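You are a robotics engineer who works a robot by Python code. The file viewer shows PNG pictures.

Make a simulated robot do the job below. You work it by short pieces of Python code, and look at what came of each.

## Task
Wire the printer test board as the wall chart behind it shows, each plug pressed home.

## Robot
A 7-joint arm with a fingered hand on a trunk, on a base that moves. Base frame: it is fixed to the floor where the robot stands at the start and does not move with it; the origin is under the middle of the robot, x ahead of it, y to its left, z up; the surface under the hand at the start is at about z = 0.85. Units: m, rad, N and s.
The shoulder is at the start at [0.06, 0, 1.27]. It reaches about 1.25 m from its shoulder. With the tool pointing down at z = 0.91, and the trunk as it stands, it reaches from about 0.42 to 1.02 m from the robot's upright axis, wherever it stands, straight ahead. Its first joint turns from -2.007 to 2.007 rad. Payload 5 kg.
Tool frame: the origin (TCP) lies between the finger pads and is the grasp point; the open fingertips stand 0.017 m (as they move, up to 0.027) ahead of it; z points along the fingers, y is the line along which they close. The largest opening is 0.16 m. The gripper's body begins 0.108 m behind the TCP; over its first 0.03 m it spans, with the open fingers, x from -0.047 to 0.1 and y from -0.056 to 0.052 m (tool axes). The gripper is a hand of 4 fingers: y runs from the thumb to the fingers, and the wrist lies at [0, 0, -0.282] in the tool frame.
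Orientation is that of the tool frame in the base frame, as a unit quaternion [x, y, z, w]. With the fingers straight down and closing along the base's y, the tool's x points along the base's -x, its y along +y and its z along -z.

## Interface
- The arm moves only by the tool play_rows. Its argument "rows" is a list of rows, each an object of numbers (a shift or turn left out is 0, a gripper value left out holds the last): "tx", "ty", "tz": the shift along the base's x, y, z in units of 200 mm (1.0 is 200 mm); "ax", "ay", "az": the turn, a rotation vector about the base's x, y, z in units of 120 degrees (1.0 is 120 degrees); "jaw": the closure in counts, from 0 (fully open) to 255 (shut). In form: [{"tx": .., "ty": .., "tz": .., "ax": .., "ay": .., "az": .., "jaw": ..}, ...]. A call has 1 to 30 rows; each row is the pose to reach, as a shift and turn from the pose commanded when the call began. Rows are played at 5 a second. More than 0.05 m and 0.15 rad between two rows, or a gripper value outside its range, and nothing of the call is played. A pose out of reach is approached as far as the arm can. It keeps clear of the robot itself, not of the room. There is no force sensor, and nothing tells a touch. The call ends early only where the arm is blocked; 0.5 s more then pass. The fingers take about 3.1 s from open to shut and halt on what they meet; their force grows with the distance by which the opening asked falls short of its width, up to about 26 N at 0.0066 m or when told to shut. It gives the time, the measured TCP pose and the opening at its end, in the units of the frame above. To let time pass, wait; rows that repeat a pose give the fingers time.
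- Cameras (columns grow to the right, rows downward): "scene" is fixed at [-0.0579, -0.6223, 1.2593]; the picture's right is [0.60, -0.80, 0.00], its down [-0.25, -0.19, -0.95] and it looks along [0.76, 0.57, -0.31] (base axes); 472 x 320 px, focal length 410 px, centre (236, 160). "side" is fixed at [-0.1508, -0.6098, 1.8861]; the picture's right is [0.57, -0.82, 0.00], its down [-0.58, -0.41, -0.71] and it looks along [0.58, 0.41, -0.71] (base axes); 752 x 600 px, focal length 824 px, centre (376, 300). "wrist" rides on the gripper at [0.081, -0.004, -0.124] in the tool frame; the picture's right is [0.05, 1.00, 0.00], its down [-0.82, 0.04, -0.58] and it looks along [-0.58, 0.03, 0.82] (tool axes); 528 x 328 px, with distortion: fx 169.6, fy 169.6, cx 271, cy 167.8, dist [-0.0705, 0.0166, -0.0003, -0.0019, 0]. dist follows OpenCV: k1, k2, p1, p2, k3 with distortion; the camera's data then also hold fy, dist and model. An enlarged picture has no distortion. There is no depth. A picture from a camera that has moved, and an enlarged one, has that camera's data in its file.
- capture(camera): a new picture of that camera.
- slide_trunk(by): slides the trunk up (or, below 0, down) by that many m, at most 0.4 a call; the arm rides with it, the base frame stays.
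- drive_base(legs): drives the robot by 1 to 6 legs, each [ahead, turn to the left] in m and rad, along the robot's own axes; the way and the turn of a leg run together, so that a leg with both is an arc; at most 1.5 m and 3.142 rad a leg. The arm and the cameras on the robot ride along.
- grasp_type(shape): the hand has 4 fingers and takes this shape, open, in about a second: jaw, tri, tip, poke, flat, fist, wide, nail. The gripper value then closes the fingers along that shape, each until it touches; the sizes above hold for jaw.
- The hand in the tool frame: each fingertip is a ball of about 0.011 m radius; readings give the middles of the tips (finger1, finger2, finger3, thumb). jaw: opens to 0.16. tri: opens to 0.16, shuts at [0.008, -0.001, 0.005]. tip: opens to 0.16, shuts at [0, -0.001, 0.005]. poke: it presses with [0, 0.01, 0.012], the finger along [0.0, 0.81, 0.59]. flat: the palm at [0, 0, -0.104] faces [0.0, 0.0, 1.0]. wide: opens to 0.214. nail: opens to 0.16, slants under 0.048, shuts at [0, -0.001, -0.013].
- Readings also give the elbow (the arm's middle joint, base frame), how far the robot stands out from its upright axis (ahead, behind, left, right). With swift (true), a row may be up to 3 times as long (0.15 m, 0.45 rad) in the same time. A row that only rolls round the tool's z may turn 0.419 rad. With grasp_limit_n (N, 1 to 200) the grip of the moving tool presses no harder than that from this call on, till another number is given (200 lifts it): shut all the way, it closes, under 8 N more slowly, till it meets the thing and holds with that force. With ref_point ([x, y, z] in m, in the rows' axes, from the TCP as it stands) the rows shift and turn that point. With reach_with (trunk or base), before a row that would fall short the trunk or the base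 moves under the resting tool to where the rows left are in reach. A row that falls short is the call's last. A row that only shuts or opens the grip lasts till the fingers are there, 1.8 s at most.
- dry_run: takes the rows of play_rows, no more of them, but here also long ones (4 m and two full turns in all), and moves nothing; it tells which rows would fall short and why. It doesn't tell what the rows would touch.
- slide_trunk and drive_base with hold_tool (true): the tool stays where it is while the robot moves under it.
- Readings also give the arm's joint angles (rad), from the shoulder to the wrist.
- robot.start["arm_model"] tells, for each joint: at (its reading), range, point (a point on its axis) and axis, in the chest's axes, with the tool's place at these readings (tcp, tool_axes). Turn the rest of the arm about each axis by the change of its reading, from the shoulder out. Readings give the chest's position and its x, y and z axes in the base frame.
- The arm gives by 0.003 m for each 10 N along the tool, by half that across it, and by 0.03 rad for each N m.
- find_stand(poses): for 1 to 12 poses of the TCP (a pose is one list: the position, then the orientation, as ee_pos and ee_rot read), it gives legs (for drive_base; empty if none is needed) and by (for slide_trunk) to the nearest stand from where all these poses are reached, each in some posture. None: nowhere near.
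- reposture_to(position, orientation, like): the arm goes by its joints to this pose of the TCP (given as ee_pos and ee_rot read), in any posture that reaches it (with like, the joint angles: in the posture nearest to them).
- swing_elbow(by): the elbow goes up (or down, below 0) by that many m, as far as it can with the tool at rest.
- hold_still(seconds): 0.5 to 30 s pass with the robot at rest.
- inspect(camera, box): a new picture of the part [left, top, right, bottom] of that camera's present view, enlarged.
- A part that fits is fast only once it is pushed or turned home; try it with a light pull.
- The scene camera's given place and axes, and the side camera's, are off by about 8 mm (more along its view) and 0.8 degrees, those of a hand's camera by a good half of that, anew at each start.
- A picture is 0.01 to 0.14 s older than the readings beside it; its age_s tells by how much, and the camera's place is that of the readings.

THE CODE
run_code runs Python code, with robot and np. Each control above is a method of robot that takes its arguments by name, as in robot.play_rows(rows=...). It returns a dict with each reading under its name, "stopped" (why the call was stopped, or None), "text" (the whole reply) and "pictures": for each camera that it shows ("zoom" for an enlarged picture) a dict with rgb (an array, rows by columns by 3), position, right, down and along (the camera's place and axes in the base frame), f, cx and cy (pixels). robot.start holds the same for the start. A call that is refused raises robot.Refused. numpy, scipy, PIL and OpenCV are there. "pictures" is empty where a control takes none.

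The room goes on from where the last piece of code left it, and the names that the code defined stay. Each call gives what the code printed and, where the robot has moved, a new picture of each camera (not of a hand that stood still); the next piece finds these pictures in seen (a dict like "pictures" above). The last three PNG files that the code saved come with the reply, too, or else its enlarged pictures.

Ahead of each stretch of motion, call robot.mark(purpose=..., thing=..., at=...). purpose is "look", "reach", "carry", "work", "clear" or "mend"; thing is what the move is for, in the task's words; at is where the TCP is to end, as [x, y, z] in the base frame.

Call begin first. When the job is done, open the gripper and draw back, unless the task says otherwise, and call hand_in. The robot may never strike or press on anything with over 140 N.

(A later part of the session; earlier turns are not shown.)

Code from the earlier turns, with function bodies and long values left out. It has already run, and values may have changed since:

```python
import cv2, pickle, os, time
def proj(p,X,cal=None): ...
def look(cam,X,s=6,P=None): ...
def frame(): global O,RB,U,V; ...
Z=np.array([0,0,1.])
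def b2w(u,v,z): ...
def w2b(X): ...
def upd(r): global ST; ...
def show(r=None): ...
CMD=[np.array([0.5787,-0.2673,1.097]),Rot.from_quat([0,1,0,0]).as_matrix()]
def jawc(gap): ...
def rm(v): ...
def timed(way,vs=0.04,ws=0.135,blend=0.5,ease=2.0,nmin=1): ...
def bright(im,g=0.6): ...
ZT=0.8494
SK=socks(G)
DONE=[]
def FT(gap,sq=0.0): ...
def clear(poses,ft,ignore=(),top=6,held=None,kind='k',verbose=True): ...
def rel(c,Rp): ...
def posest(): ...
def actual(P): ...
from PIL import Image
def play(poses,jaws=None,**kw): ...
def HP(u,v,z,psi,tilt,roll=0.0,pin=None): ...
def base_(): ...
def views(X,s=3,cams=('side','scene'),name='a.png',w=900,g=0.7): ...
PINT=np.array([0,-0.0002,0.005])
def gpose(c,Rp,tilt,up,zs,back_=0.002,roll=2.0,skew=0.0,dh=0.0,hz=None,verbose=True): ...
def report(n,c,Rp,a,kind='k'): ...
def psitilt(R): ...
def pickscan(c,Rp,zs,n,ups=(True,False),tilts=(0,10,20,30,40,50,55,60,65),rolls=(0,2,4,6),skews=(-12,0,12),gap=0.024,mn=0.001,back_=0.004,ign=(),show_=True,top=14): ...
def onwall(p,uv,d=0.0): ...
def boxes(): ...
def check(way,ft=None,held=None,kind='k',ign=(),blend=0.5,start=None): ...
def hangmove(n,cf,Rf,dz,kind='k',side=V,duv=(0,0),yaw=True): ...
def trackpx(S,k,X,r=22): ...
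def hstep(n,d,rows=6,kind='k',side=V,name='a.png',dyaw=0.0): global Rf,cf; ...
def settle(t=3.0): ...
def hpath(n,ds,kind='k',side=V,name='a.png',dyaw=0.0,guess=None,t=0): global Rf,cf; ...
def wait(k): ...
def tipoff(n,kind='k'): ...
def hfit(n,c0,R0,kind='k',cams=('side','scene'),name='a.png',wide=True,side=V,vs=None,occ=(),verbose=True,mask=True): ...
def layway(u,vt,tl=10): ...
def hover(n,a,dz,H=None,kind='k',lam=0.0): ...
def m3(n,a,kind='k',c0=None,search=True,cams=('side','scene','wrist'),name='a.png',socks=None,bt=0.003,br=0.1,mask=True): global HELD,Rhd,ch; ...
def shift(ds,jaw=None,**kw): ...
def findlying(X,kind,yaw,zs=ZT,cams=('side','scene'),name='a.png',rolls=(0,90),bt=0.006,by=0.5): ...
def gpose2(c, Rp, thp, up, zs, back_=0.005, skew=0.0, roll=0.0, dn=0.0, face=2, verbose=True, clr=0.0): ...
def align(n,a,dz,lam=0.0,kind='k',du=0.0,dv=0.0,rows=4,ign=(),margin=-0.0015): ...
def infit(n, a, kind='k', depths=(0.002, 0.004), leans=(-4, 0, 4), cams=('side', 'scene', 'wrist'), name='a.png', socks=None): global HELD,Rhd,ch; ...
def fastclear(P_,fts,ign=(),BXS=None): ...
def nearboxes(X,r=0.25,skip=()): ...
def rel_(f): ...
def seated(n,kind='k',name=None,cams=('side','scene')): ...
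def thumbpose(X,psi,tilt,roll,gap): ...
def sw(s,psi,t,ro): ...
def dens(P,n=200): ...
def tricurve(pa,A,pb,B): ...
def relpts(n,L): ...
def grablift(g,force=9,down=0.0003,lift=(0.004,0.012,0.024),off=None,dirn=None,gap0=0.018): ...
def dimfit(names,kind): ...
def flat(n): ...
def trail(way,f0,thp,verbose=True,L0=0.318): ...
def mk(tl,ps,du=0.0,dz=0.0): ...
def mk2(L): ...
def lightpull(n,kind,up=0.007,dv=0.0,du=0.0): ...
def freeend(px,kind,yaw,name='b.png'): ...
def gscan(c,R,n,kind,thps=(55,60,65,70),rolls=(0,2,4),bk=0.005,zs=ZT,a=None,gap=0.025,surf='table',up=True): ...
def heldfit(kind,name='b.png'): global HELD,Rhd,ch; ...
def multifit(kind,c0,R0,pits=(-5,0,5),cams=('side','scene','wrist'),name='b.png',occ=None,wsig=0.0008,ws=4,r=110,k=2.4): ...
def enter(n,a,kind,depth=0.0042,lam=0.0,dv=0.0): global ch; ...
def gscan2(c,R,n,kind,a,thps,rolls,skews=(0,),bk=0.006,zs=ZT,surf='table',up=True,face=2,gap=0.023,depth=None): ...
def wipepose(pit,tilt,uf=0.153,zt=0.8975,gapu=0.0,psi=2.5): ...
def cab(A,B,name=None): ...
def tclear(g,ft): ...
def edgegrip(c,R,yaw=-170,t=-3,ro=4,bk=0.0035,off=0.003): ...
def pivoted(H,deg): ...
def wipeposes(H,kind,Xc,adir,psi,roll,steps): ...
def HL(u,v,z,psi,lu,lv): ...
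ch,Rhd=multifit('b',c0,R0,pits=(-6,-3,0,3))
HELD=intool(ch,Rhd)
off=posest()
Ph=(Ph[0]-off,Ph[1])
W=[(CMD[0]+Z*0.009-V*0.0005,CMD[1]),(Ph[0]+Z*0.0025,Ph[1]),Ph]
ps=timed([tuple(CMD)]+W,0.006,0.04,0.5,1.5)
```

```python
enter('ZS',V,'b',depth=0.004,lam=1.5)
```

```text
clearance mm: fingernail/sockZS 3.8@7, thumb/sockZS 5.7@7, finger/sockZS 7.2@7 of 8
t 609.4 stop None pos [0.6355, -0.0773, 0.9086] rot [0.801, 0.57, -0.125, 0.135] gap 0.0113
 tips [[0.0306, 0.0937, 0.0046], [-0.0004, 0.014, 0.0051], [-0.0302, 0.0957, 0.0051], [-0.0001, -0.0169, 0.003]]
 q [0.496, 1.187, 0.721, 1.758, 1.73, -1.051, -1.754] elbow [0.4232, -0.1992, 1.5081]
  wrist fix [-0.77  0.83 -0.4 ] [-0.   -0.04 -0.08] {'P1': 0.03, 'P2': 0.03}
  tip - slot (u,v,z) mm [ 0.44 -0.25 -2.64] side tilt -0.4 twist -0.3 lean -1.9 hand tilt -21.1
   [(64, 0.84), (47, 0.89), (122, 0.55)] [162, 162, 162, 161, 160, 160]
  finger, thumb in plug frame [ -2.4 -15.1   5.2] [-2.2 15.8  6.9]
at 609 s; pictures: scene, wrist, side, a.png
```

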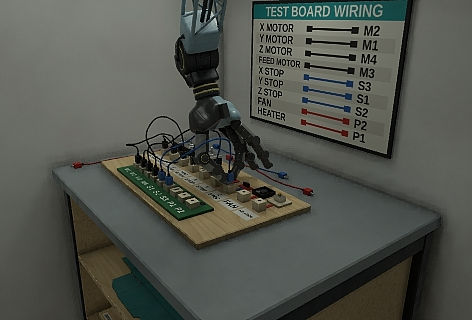

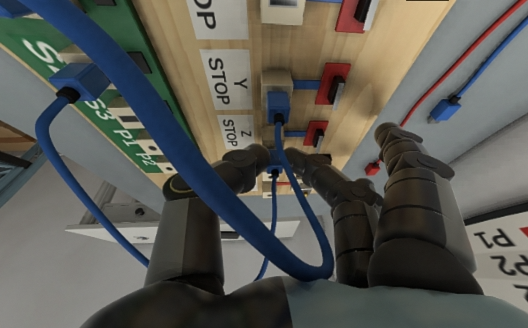

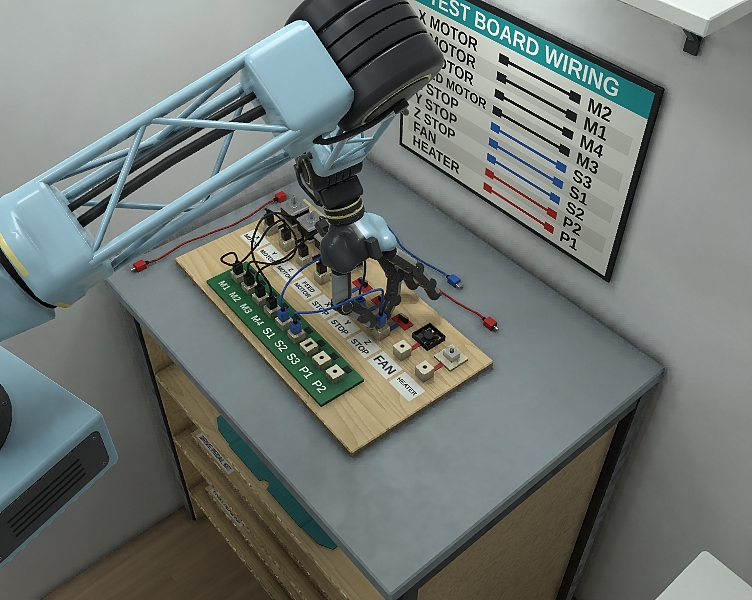

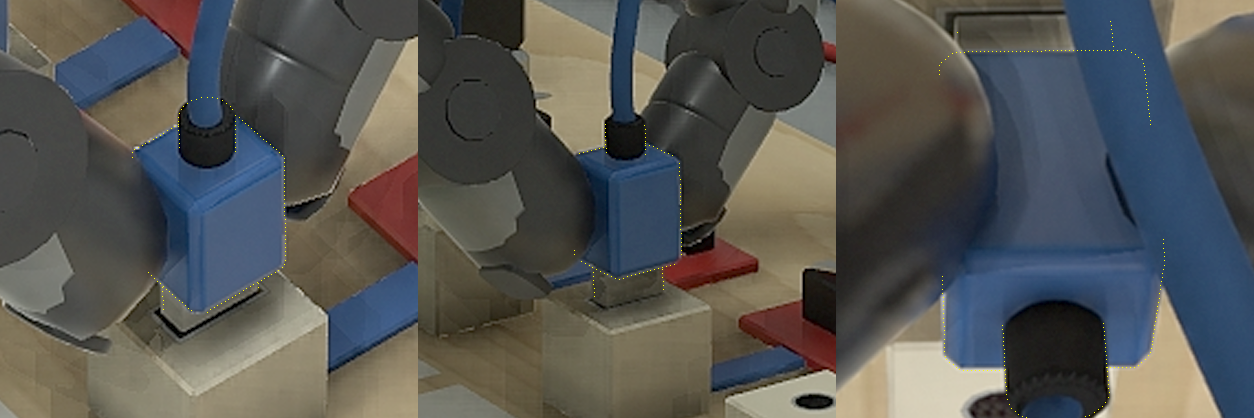

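```python
ft=np.array(ST['fingertips'])
for d in (3,5,6.4): clear([actual((CMD[0]-Z*d*1e-3,CMD[1]))],ft,top=4)
robot.mark(purpose='work',thing='press blue plug into Z STOP',at=(CMD[0]-Z*0.007).tolist())
shift([(0,-0.2,-0.6),(0,-0.5,-1.8),(0,-0.7,-3.2),(0,-0.8,-4.3),(0,-0.8,-4.8)],255,grasp_limit_n=14); show()
infit('ZS',V,'b',depths=(0.004,0.006),leans=(-3,0,3))
```

```text
clearance mm: thumb/sockZS 3.7@0, fingernail/sockZS 4.0@0, finger/sockZS 5.9@0, thumbnail/sockZS 7.5@0 of 1
  clearance mm: thumb/sockZS 1.8@0, fingernail/sockZS 3.6@0, finger/sockZS 4.0@0, thumbnail/sockZS 7.5@0 of 1
  clearance mm: thumb/sockZS 0.5@0, finger/sockZS 2.7@0, fingernail/sockZS 3.6@0, thumbnail/sockZS 7.5@0 of 1
t 610.6 stop None pos [0.6348, -0.0772, 0.9054] rot [0.8, 0.571, -0.124, 0.135] gap 0.0115
 tips [[0.0303, 0.0953, 0.0039], [-0.0009, 0.013, 0.0046], [-0.0302, 0.0957, 0.0051], [-0.0001, -0.0169, 0.003]]
 q [0.494, 1.192, 0.719, 1.754, 1.726, -1.049, -1.754] elbow [0.426, -0.1999, 1.5042]
  wrist fix [-0.82  1.79  0.85] [ 0.02  0.02 -0.11] {'S3': 0.03, 'P1': 0.02, 'P2': 0.03}
  tip - slot (u,v,z) mm [ 0.55  0.11 -4.54] side tilt -1.2 twist 0.0 lean -1.9 hand tilt -21.1
   [(63, 0.97), (46, 0.91), (118, 0.59)] [172, 172, 172, 171, 170, 169]
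  finger, thumb in plug frame [ -2.  -14.3   4.7] [-1.7 15.6  6.5]
at 611 s; pictures: scene, wrist, side, a.png
```

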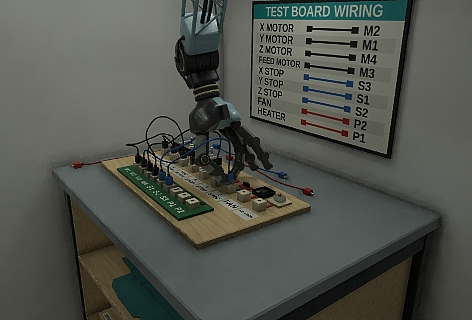

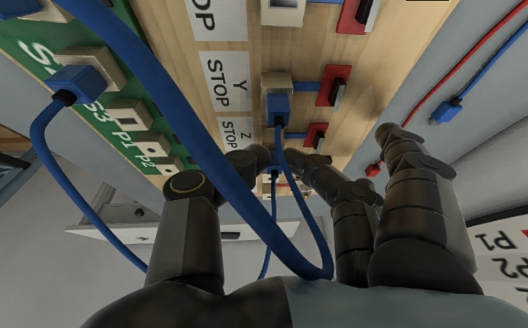

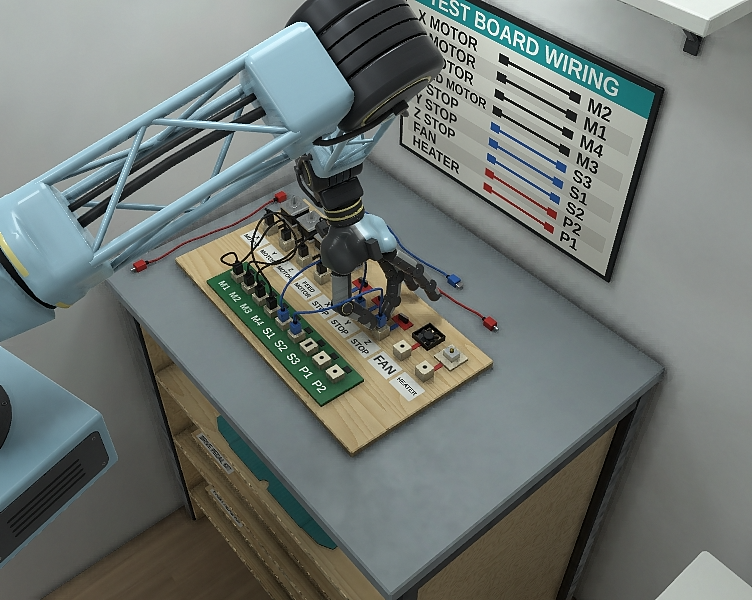

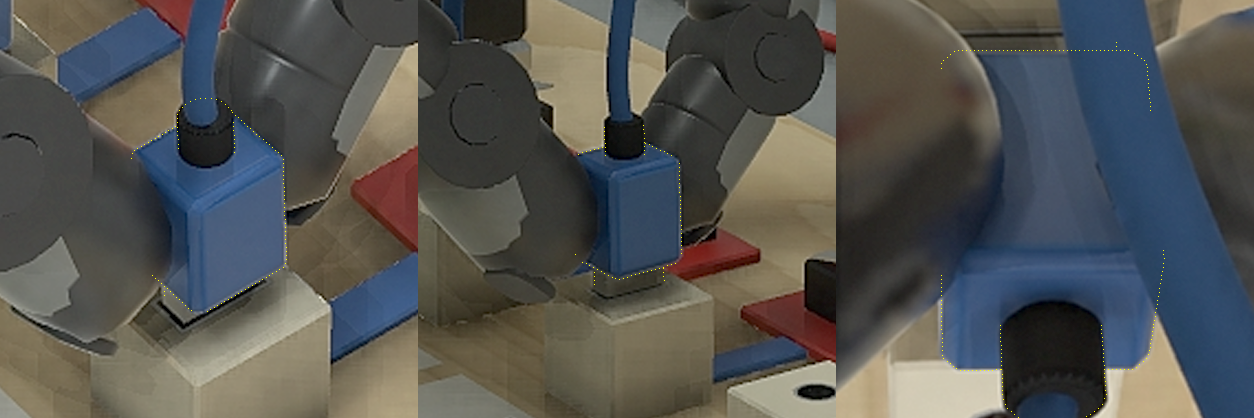

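```python
shift([(0.3,-0.4,-0.6),(0.6,-0.9,-2.0),(0.7,-1.2,-3.8),(0.7,-1.3,-5.4),(0.7,-1.3,-6.5)],255,grasp_limit_n=19); show()
infit('ZS',V,'b',depths=(0.006,0.0085),leans=(-3,0,3))
```

```text
t 611.7 stop None pos [0.6362, -0.078, 0.8999] rot [0.801, 0.57, -0.125, 0.134] gap 0.0117
 tips [[0.0303, 0.0953, 0.0039], [-0.0004, 0.0134, 0.0039], [-0.0302, 0.0957, 0.0051], [-0.0004, -0.0164, 0.003]]
 q [0.49, 1.201, 0.714, 1.747, 1.723, -1.045, -1.754] elbow [0.4241, -0.2007, 1.5016]
  wrist fix [-1.37  0.84 -0.87] [ 0.06 -0.05 -0.11] {'S3': 0.04, 'P1': 0.04}
  tip - slot (u,v,z) mm [ 0.67 -0.03 -9.08] side tilt -0.4 twist 0.5 lean -1.4 hand tilt -21.1
   [(63, 0.89), (42, 0.98), (115, 0.5)] [154, 154, 154, 83, 82, 82]
  finger, thumb in plug frame [ -2.3 -14.4   5.2] [-1.2 15.4  5.8]
at 612 s; pictures: scene, wrist, side, a.png
```

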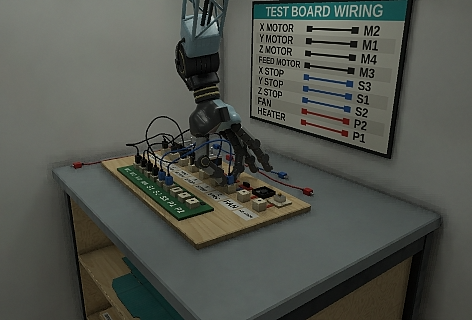

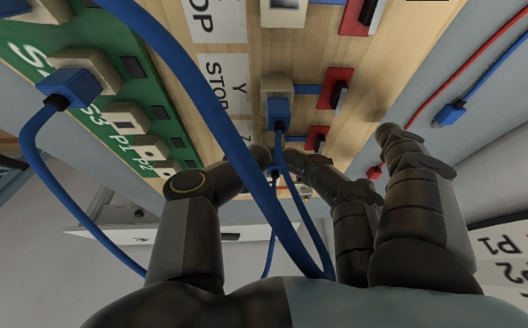

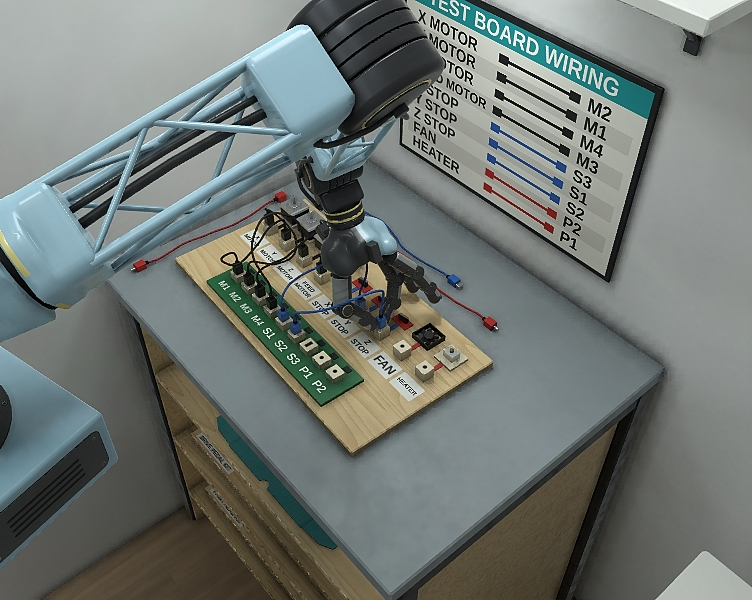

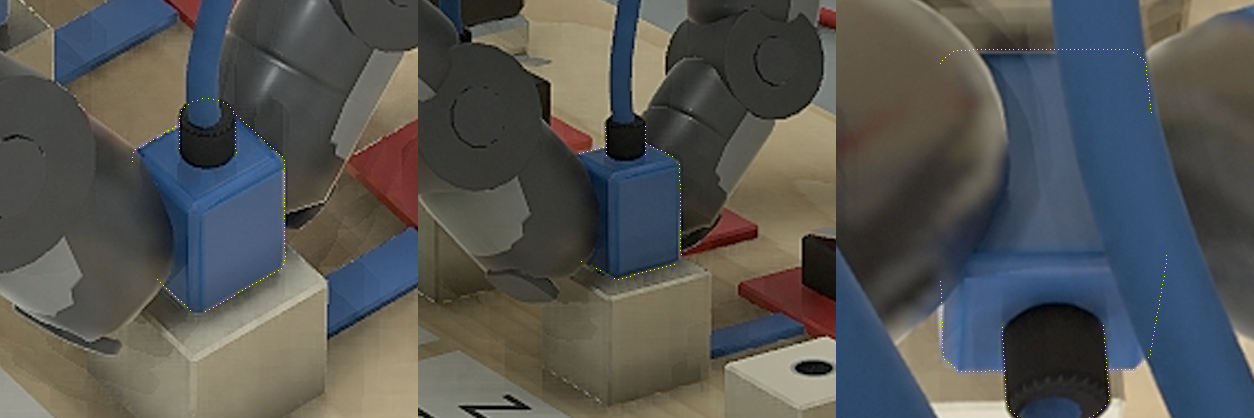

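```python
shift([(0,-0.5,-0.8),(0,-0.8,-1.5)],255,grasp_limit_n=19)
lightpull('ZS','b',up=0.0075,dv=0.001,du=-0.0002); print(DONE)
```

```text
t 613.5 stop None pos [0.6359, -0.0788, 0.9017] rot [0.801, 0.57, -0.125, 0.134] gap 0.0115
 tips [[0.0305, 0.1063, -0.0019], [-0.0007, 0.0144, 0.0052], [-0.0307, 0.1065, -0.0019], [0.0006, -0.0177, 0.0039]]
 q [0.494, 1.196, 0.716, 1.752, 1.724, -1.044, -1.754] elbow [0.4265, -0.2045, 1.5046]
  ZS   proud -0.2 mm, foot off [ 0.2 -0.2], top leans u -0.3 v -2.0 deg [(60, 0.97), (46, 0.96)]
['M2', 'XM', 'M1', 'YM', 'M4', 'M3', 'FM', 'S1', 'YS', 'ZM', 'S2', 'ZS']
at 613 s; pictures: scene, wrist, side, a.png
```

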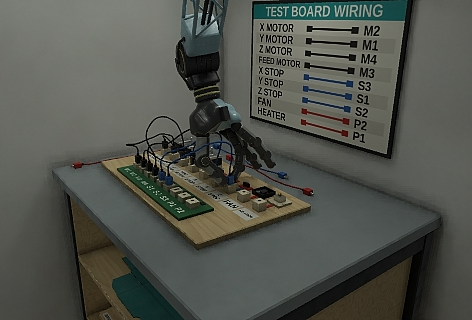

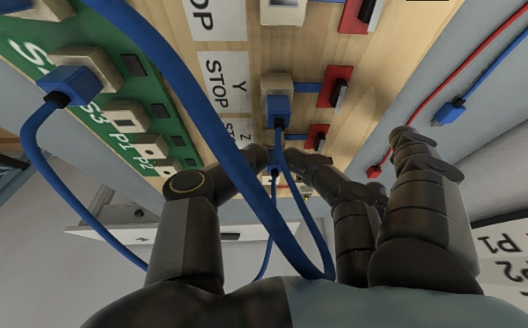

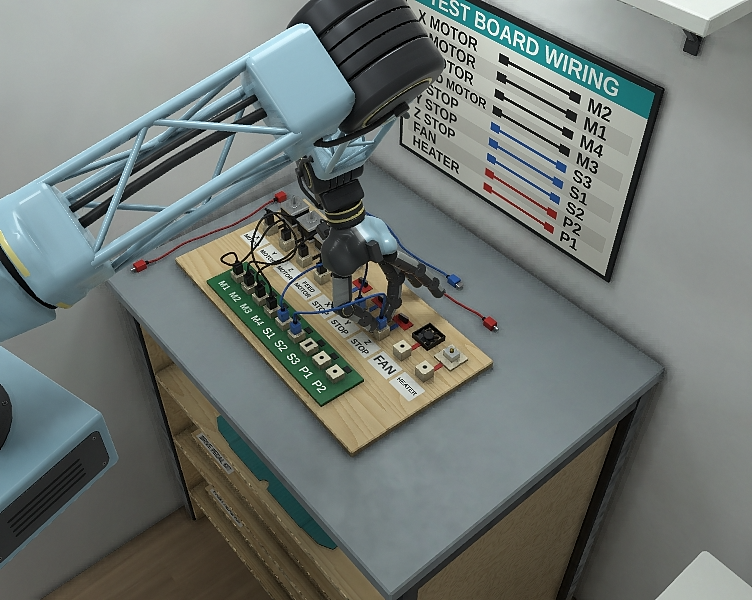

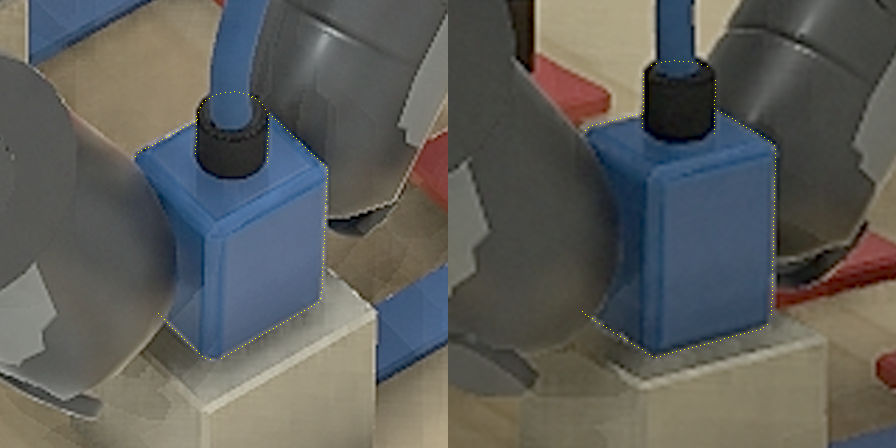

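```python
c,R=flat('B3b'); print(w2b(c).round(4), np.degrees(np.arctan2(R[:,0]@V,R[:,0]@U)))
o=pickscan(c,R,ZT,'B3b',ups=(True,False),tilts=(0,5,10,15,20,25,30),rolls=(0,2,4,6,8),skews=(-8,0,8),gap=0.026,top=25)
views(c+V*0.0,2.2)
```

```text
uvz [ 0.3069 -0.0838  0.8562] yaw(board),pitch,roll [-86.2  -0.3  -0.1] low 0.8492 wcam [0. 0. 0.] sd [0.21 0.13 0.17] [0.5 0.4 0.7] [(86, 0.86), (59, 0.97)] 1s
[ 0.3069 -0.0838  0.8563] -86.15380298091449
  up tilt 0 roll 2 skew 8 pinch 14.0 clear 1.1 idle/switchYS
  up tilt 5 roll 2 skew -8 pinch 14.5 clear 1.4 idle/switchZS
  up tilt 0 roll 4 skew 0 pinch 14.9 clear 3.2 idle/switchYS
  up tilt 0 roll 4 skew -8 pinch 14.9 clear 3.1 idle/switchZS
  up tilt 0 roll 4 skew 8 pinch 14.9 clear 3.8 idle/switchYS
  up tilt 10 roll 2 skew -8 pinch 15.0 clear 3.5 idle/switchZS
  up tilt 5 roll 4 skew 0 pinch 15.4 clear 1.8 idle/switchYS
  up tilt 15 roll 2 skew -8 pinch 15.4 clear 3.7 idle/board
  up tilt 5 roll 4 skew -8 pinch 15.4 clear 5.4 idle/switchZS
  up tilt 5 roll 4 skew 8 pinch 15.4 clear 1.7 idle/switchYS
  up tilt 0 roll 6 skew 0 pinch 16.0 clear 7.5 idle/switchYS
  up tilt 10 roll 4 skew -8 pinch 15.9 clear 6.0 idle/switchYS
  up tilt 0 roll 6 skew -8 pinch 16.0 clear 7.5 idle/switchZS
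  up tilt 0 roll 6 skew 8 pinch 16.0 clear 7.9 idle/switchYS
  up tilt 15 roll 4 skew -8 pinch 16.3 clear 5.8 idle/switchYS
  up tilt 5 roll 6 skew 0 pinch 16.5 clear 5.8 idle/switchYS
  up tilt 5 roll 6 skew -8 pinch 16.5 clear 9.6 idle/switchYS
  up tilt 5 roll 6 skew 8 pinch 16.5 clear 5.5 idle/switchYS
  up tilt 20 roll 4 skew -8 pinch 16.6 clear 5.9 idle/switchYS
  up tilt 25 roll 4 skew -8 pinch 16.7 clear 3.3 idle/board
  up tilt 10 roll 6 skew 0 pinch 17.0 clear 3.9 idle/switchYS
  up tilt 0 roll 8 skew 0 pinch 17.0 clear 12.4 idle/switchYS
  up tilt 10 roll 6 skew -8 pinch 17.0 clear 8.6 idle/switchYS
  up tilt 10 roll 6 skew 8 pinch 17.0 clear 3.1 idle/switchYS
  up tilt 0 roll 8 skew -8 pinch 17.0 clear 12.3 idle/switchZS
at 613 s; pictures: a.png
```

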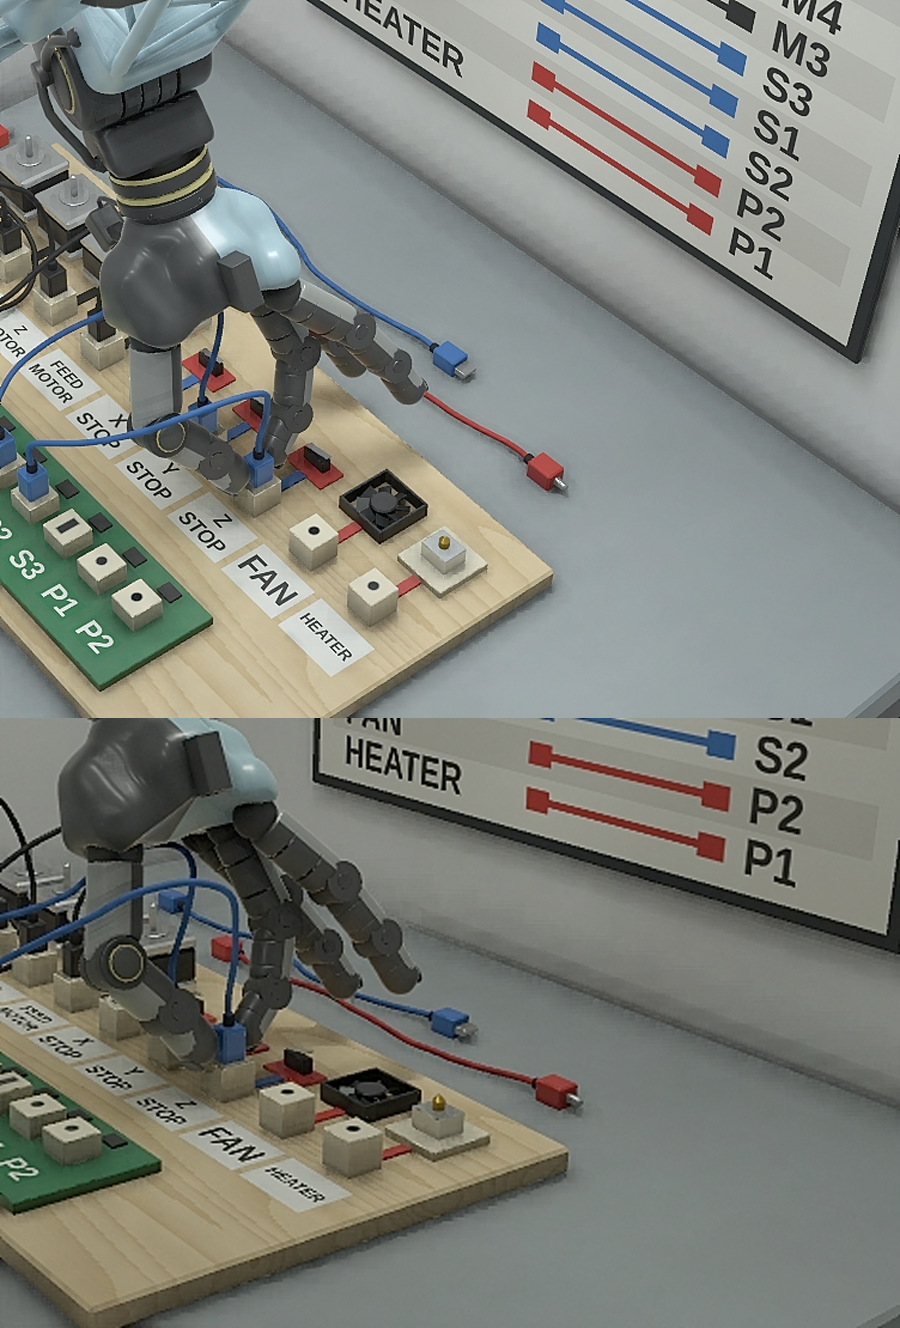

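```python
print([ (b[0],w2b(b[1]).round(3),b[3].round(3)) for b in boxes() if b[0].startswith(('wall','back','chart','left','lying'))])
ps_=[look('side',b2w(0.34,-0.08,ZT),4),look('scene',b2w(0.34,-0.08,ZT),4)]
ims=[]
for p in ps_:
    im=bright(p['rgb'],0.7).copy()
    for u in (0.26,0.28,0.30,0.42,0.44):
        for v in np.arange(-0.22,0.1,0.02):
            x=proj(p,b2w(u,v,ZT+0.002 if u<0.4 else ZT)); x=np.ravel(x); cv2.circle(im,(int(round(x[0])),int(round(x[1]))),1,(255,255,0),-1)
    ims.append(cv2.resize(im,(1100,int(1100*im.shape[0]/im.shape[1])),interpolation=cv2.INTER_CUBIC))
Image.fromarray(np.vstack(ims)).save('a.png')
```

```text
[('backwall', array([ 0.627, -0.415,  1.5  ]), array([0.173, 1.25 , 1.5  ])), ('chart', array([ 0.455, -0.047,  1.169]), array([0.026, 0.26 , 0.231])), ('leftwall', array([-0.399,  0.559,  1.5  ]), array([1.15 , 0.228, 1.5  ])), ('lyingB3a', array([0.301, 0.234, 0.856]), array([0.018, 0.008, 0.007])), ('lyingB3b', array([ 0.31 , -0.081,  0.856]), array([0.018, 0.008, 0.007])), ('lyingR1a', array([0.272, 0.115, 0.856]), array([0.018, 0.008, 0.007])), ('lyingR1b', array([ 0.285, -0.2  ,  0.856]), array([0.018, 0.008, 0.007])), ('lyingR2a', array([-0.119,  0.297,  0.856]), array([0.018, 0.008, 0.007])), ('lyingR2b', array([0.197, 0.318, 0.856]), array([0.018, 0.008, 0.007]))]
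at 613 s; pictures: a.png
```

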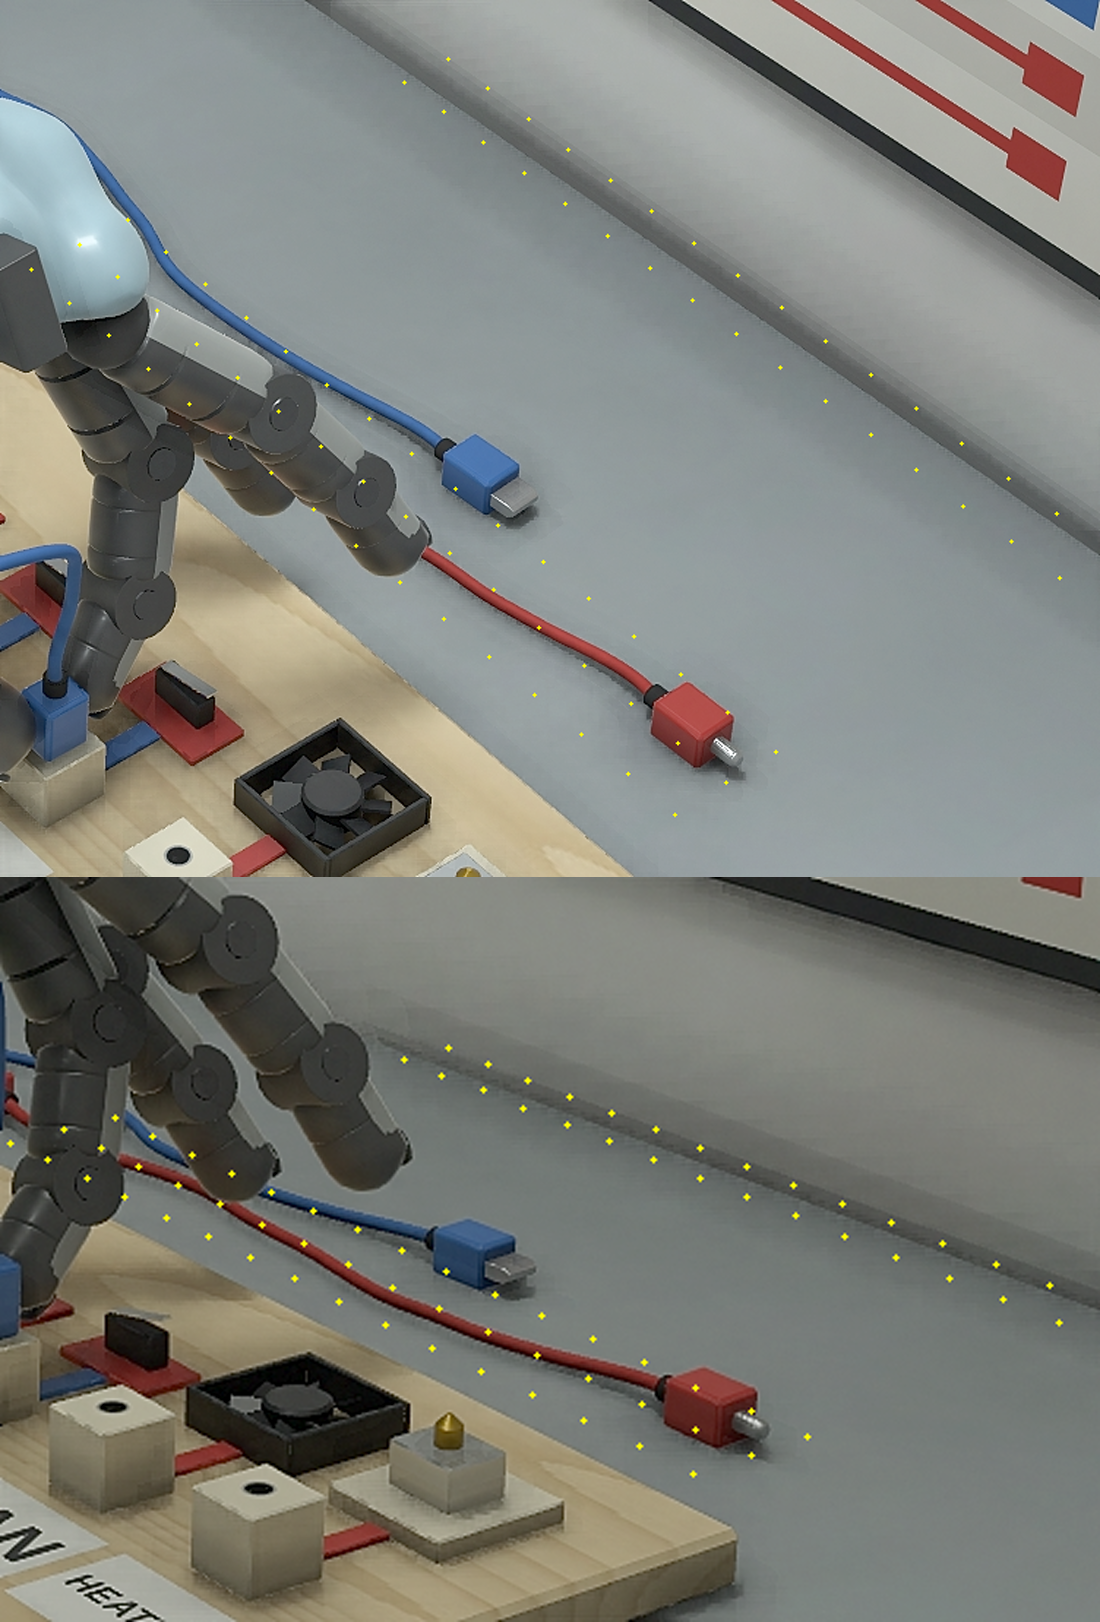

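```python
p0,R0=CMD[0].copy(),CMD[1].copy()
W=[(p0+Z*0.02+V*0.006,R0),(p0+Z*0.075+V*0.012+U*0.004,rm(U*np.radians(5))@R0)]
print(psitilt(W[-1][1])); print(check(W,FT(0.024)))
robot.mark(purpose='clear',thing='Z STOP plug',at=W[-1][0].tolist())
ps=[(p0,R0)]*2+timed([(p0,R0)]+W,0.02,0.1,0.5,1.5)
play(ps,jawc(0.026)); show(); views(SK['ZS']+Z*0.08,2.5,cams=('side','scene'))
```

```text
(np.float64(88.70185486356009), np.float64(-16.141636536256648), np.float64(4.508607113774272))
  clearance mm: thumb/plugZS 2.9@0, finger/plugZS 6.5@0, thumb/sockZS 6.8@0, thumb/stubZS 7.9@1, finger/stubZS 11.1@0, finger/sockZS 11.3@0 of 13
  cables: ['B1 palm -11@0']
  sim end [ 0.57  1.09  0.81  1.81  1.81 -1.04 -1.82] err 0.0000 margin j4 0.76 maxstep 0.03 elbow Vt -0.11..-0.09
  arm clearance mm: fore/shelf 116@3, wristj/bracketL 219@3, wristj/board 259@0 of 4
  dry 2 rows: every row is in reach
(0.0029, 0.1164, True)
t 616.6 stop None pos [0.6437, -0.0703, 0.976] rot [0.806, 0.573, -0.091, 0.113] gap 0.025
 tips [[0.0302, 0.124, -0.0146], [0.0001, 0.0227, 0.0055], [-0.0294, 0.125, -0.0146], [-0.0006, -0.0258, 0.0035]]
 q [0.576, 1.091, 0.819, 1.806, 1.808, -1.044, -1.827] elbow [0.3922, -0.2224, 1.5505]
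at 617 s; pictures: scene, wrist, side, a.png
```

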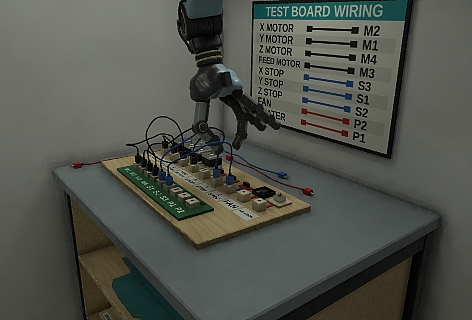

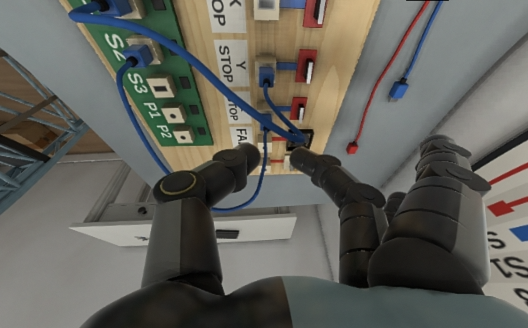

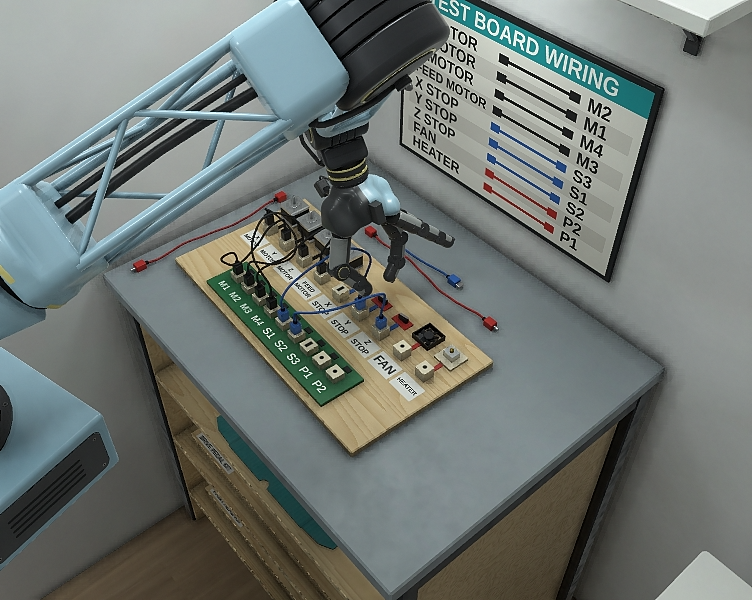

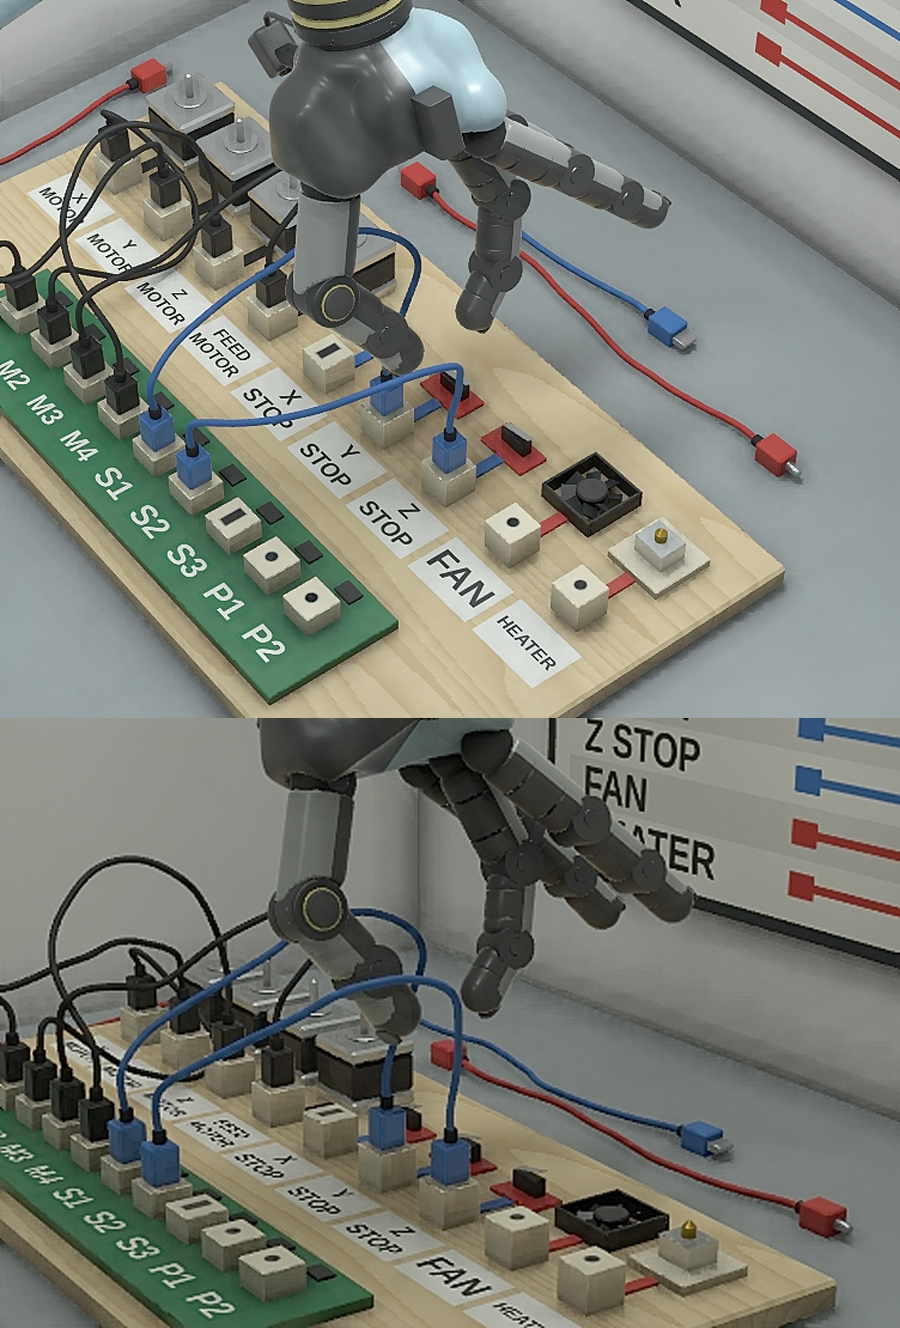

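```python
print([ (b[0],w2b(b[1]).round(3),b[3].round(3)) for b in boxes() if b[0].startswith(('switch','fan','heat'))])
cB,RB3=flat('B3b')
for t,ro,sk in [(10,2,-6),(10,3,-6),(8,3,-5),(10,2,-8),(12,2,-8)]:
    g=gpose(cB,RB3,t,True,ZT,0.003,ro,sk); g=(g[0]+U*0.002,g[1]); print(t,ro,sk,np.round(psitilt(g[1]),1)); clear([g],FT(0.028),ignore=[('finger','table'),('thumb','table'),('','lyingB3b')],top=4)
    clear([(g[0]+Z*0.012,g[1])],FT(0.012,0.63),ignore=[('finger','table'),('thumb','table'),('','lyingB3b')],top=3)
g=gpose(cB,RB3,10,True,ZT,0.003,2,-7); g=(g[0]+U*0.002,g[1])
pre=(g[0]+Z*0.022,g[1])
W=[HP(0.13,-0.105,1.03,80,-8,2,PINT),HP(0.19,-0.13,1.05,0,0,0,PINT),HP(0.27,-0.11,1.01,-80,6,2,PINT),(g[0]+Z*0.07,g[1]),pre]
BX=boxes(); print(check(W,FT(0.028)))
```

```text
[('switchXS', array([ 0.164, -0.   ,  0.843]), array([0.008, 0.012, 0.04 ])), ('switchYS', array([ 0.164, -0.056,  0.843]), array([0.008, 0.012, 0.04 ])), ('switchZS', array([ 0.164, -0.112,  0.843]), array([0.008, 0.012, 0.04 ])), ('fan', array([ 0.174, -0.168,  0.84 ]), array([0.022, 0.021, 0.037])), ('heater', array([ 0.173, -0.224,  0.846]), array([0.013, 0.012, 0.043]))]
uvz [ 0.3069 -0.0838  0.8562] yaw(board),pitch,roll [-86.1  -0.3  -0.1] low 0.8492 wcam [0. 0. 0.] sd [0.2  0.13 0.17] [0.5 0.4 0.7] [(86, 0.9), (59, 0.98)] 1s
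  pinch 15.0 mm over surface, 8.1 over plug axis; lowest {'finger': np.float64(0.2), 'thumb': np.float64(0.0), 'idle': np.float64(21.5)} thetap 10
10 2 -6 [-92.1  10.    2. ]
  clearance mm: idle/switchYS 4.5@0, idle/switchZS 5.5@0, idle/board 6.2@0, idle/swbYS 7.7@0 of 1
  clearance mm: idle/board 6.7@0, idle/switchZS 20.7@0, idle/swbYS 20.9@0 of 1
  pinch 15.4 mm over surface, 8.5 over plug axis; lowest {'finger': np.float64(0.9), 'thumb': np.float64(0.0), 'idle': np.float64(24.0)} thetap 10
10 3 -6 [-92.1  10.    3. ]
  clearance mm: idle/switchYS 4.9@0, idle/switchZS 7.4@0, idle/board 8.7@0, idle/swbYS 10.0@0 of 1
  clearance mm: idle/board 9.0@0, idle/switchYS 21.2@0, idle/switchZS 21.8@0 of 1
  pinch 15.2 mm over surface, 8.3 over plug axis; lowest {'finger': np.float64(0.9), 'thumb': np.float64(-0.0), 'idle': np.float64(25.0)} thetap 8
8 3 -5 [-91.1   8.    3. ]
  clearance mm: idle/switchYS 4.4@0, idle/switchZS 7.0@0, idle/board 9.7@0, idle/swbYS 10.5@0 of 1
  clearance mm: idle/board 9.9@0, idle/switchYS 20.7@0, idle/switchZS 21.7@0 of 1
  pinch 15.0 mm over surface, 8.1 over plug axis; lowest {'finger': np.float64(0.2), 'thumb': np.float64(0.0), 'idle': np.float64(21.5)} thetap 10
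10 2 -8 [-94.1  10.    2. ]
  clearance mm: idle/switchZS 5.0@0, idle/board 6.2@0, idle/switchYS 6.5@0, idle/swbYS 8.6@0 of 1
  clearance mm: idle/board 6.7@0, idle/switchZS 20.0@0, idle/table 22.0@0 of 1
  pinch 15.2 mm over surface, 8.3 over plug axis; lowest {'finger': np.float64(0.3), 'thumb': np.float64(-0.0), 'idle': np.float64(20.5)} thetap 12
12 2 -8 [-94.1  12.    2. ]
  clearance mm: idle/board 5.2@0, idle/switchZS 5.8@0, idle/switchYS 6.6@0, idle/swbYS 7.9@0 of 1
  clearance mm: idle/board 5.8@0, idle/switchZS 20.4@0, idle/table 21.1@0 of 1
  pinch 15.0 mm over surface, 8.1 over plug axis; lowest {'finger': np.float64(0.2), 'thumb': np.float64(0.0), 'idle': np.float64(21.5)} thetap 10
  clearance mm: idle/switchYS 15.5@122, thumb/lyingB3b 16.7@122, finger/lyingB3b 19.2@122, fingernail/lyingB3b 20.6@122, thumbnail/table 22.2@122, fingernail/table 22.5@122 of 123
  cables: []
  sim end [ 0.25  1.31  0.36  1.03  2.52 -0.99  0.6 ] err 0.0000 margin j5 0.33 maxstep 0.06 elbow Vt -0.17..0.02
  arm clearance mm: fore/shelf 25@39, wristj/chart 48@49, wristj/backwall 55@49 of 50
  dry 26 rows: every row is in reach
(0.0155, 0.0253, True)
at 617 s; pictures: scene, wrist, side, 2372_zoom.png, 2373_zoom.png
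```

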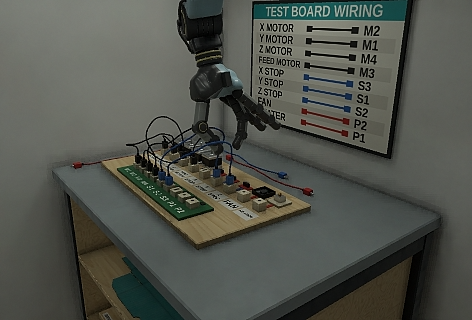

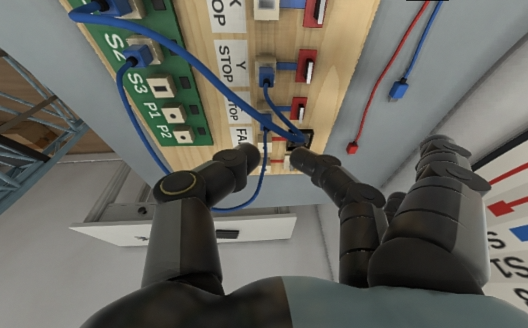

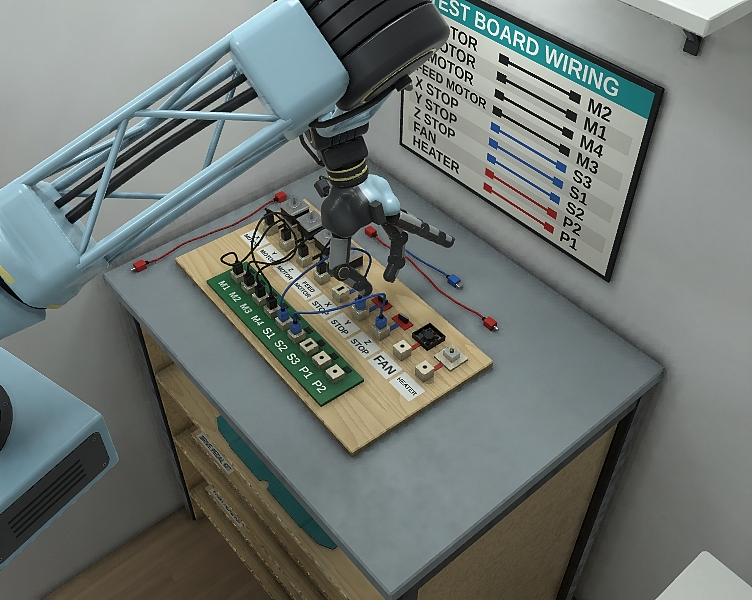

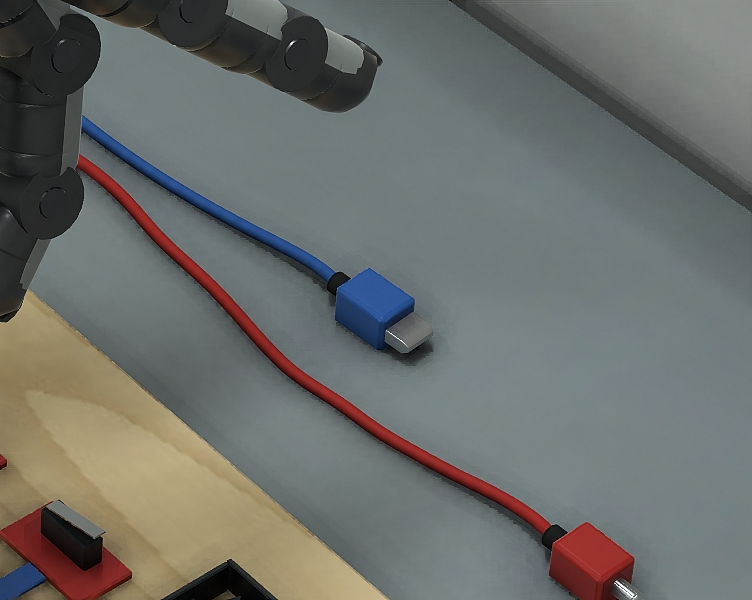

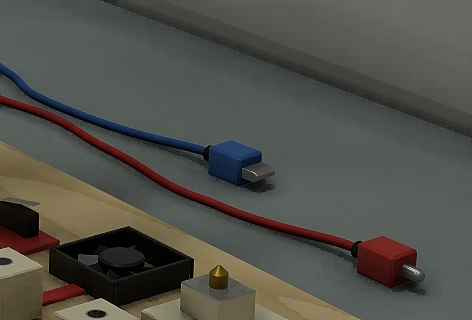

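```python
print(base_())
for t,ro,sk in [(0,1,-8),(4,1,-8),(4,1.5,-8),(6,1.5,-8),(0,1.5,-10),(6,1,-8)]:
    g=gpose(cB,RB3,t,True,ZT,0.003,ro,sk); g=(g[0]+U*0.0025,g[1]); clear([g],FT(0.029),ignore=[('finger','table'),('thumb','table'),('','lyingB3b')],top=4)
```

```text
(-0.0658, 0.0003, np.float64(-0.000899999757000118), 1.3493)
  pinch 14.3 mm over surface, 7.4 over plug axis; lowest {'finger': np.float64(-0.0), 'thumb': np.float64(0.8), 'idle': np.float64(24.2)} thetap -0
  clearance mm: idle/switchZS 1.7@0, idle/switchYS 6.2@0, idle/swbZS 8.5@0, idle/board 8.9@0 of 1
  pinch 14.7 mm over surface, 7.8 over plug axis; lowest {'finger': np.float64(-0.0), 'thumb': np.float64(0.7), 'idle': np.float64(22.4)} thetap 4
  clearance mm: idle/switchZS 2.4@0, idle/switchYS 6.3@0, idle/board 7.1@0, idle/swbYS 9.4@0 of 1
  pinch 14.5 mm over surface, 7.6 over plug axis; lowest {'finger': np.float64(0.0), 'thumb': np.float64(0.3), 'idle': np.float64(23.3)} thetap 4
  clearance mm: idle/switchZS 2.8@0, idle/switchYS 6.5@0, idle/board 8.0@0, idle/swbYS 10.2@0 of 1
  pinch 14.7 mm over surface, 7.8 over plug axis; lowest {'finger': np.float64(-0.0), 'thumb': np.float64(0.3), 'idle': np.float64(22.4)} thetap 6
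  clearance mm: idle/switchZS 3.3@0, idle/switchYS 6.6@0, idle/board 7.1@0, idle/swbYS 9.5@0 of 1
  pinch 14.2 mm over surface, 7.3 over plug axis; lowest {'finger': np.float64(-0.0), 'thumb': np.float64(0.4), 'idle': np.float64(25.1)} thetap -0
  clearance mm: idle/switchZS 1.6@0, idle/switchYS 8.7@0, idle/swbZS 9.2@0, idle/board 9.8@0 of 1
  pinch 14.8 mm over surface, 7.9 over plug axis; lowest {'finger': np.float64(0.0), 'thumb': np.float64(0.6), 'idle': np.float64(21.5)} thetap 6
  clearance mm: idle/switchZS 2.8@0, idle/board 6.2@0, idle/switchYS 6.5@0, idle/swbYS 8.7@0 of 1
at 617 s; pictures: none, as the robot has not moved
```

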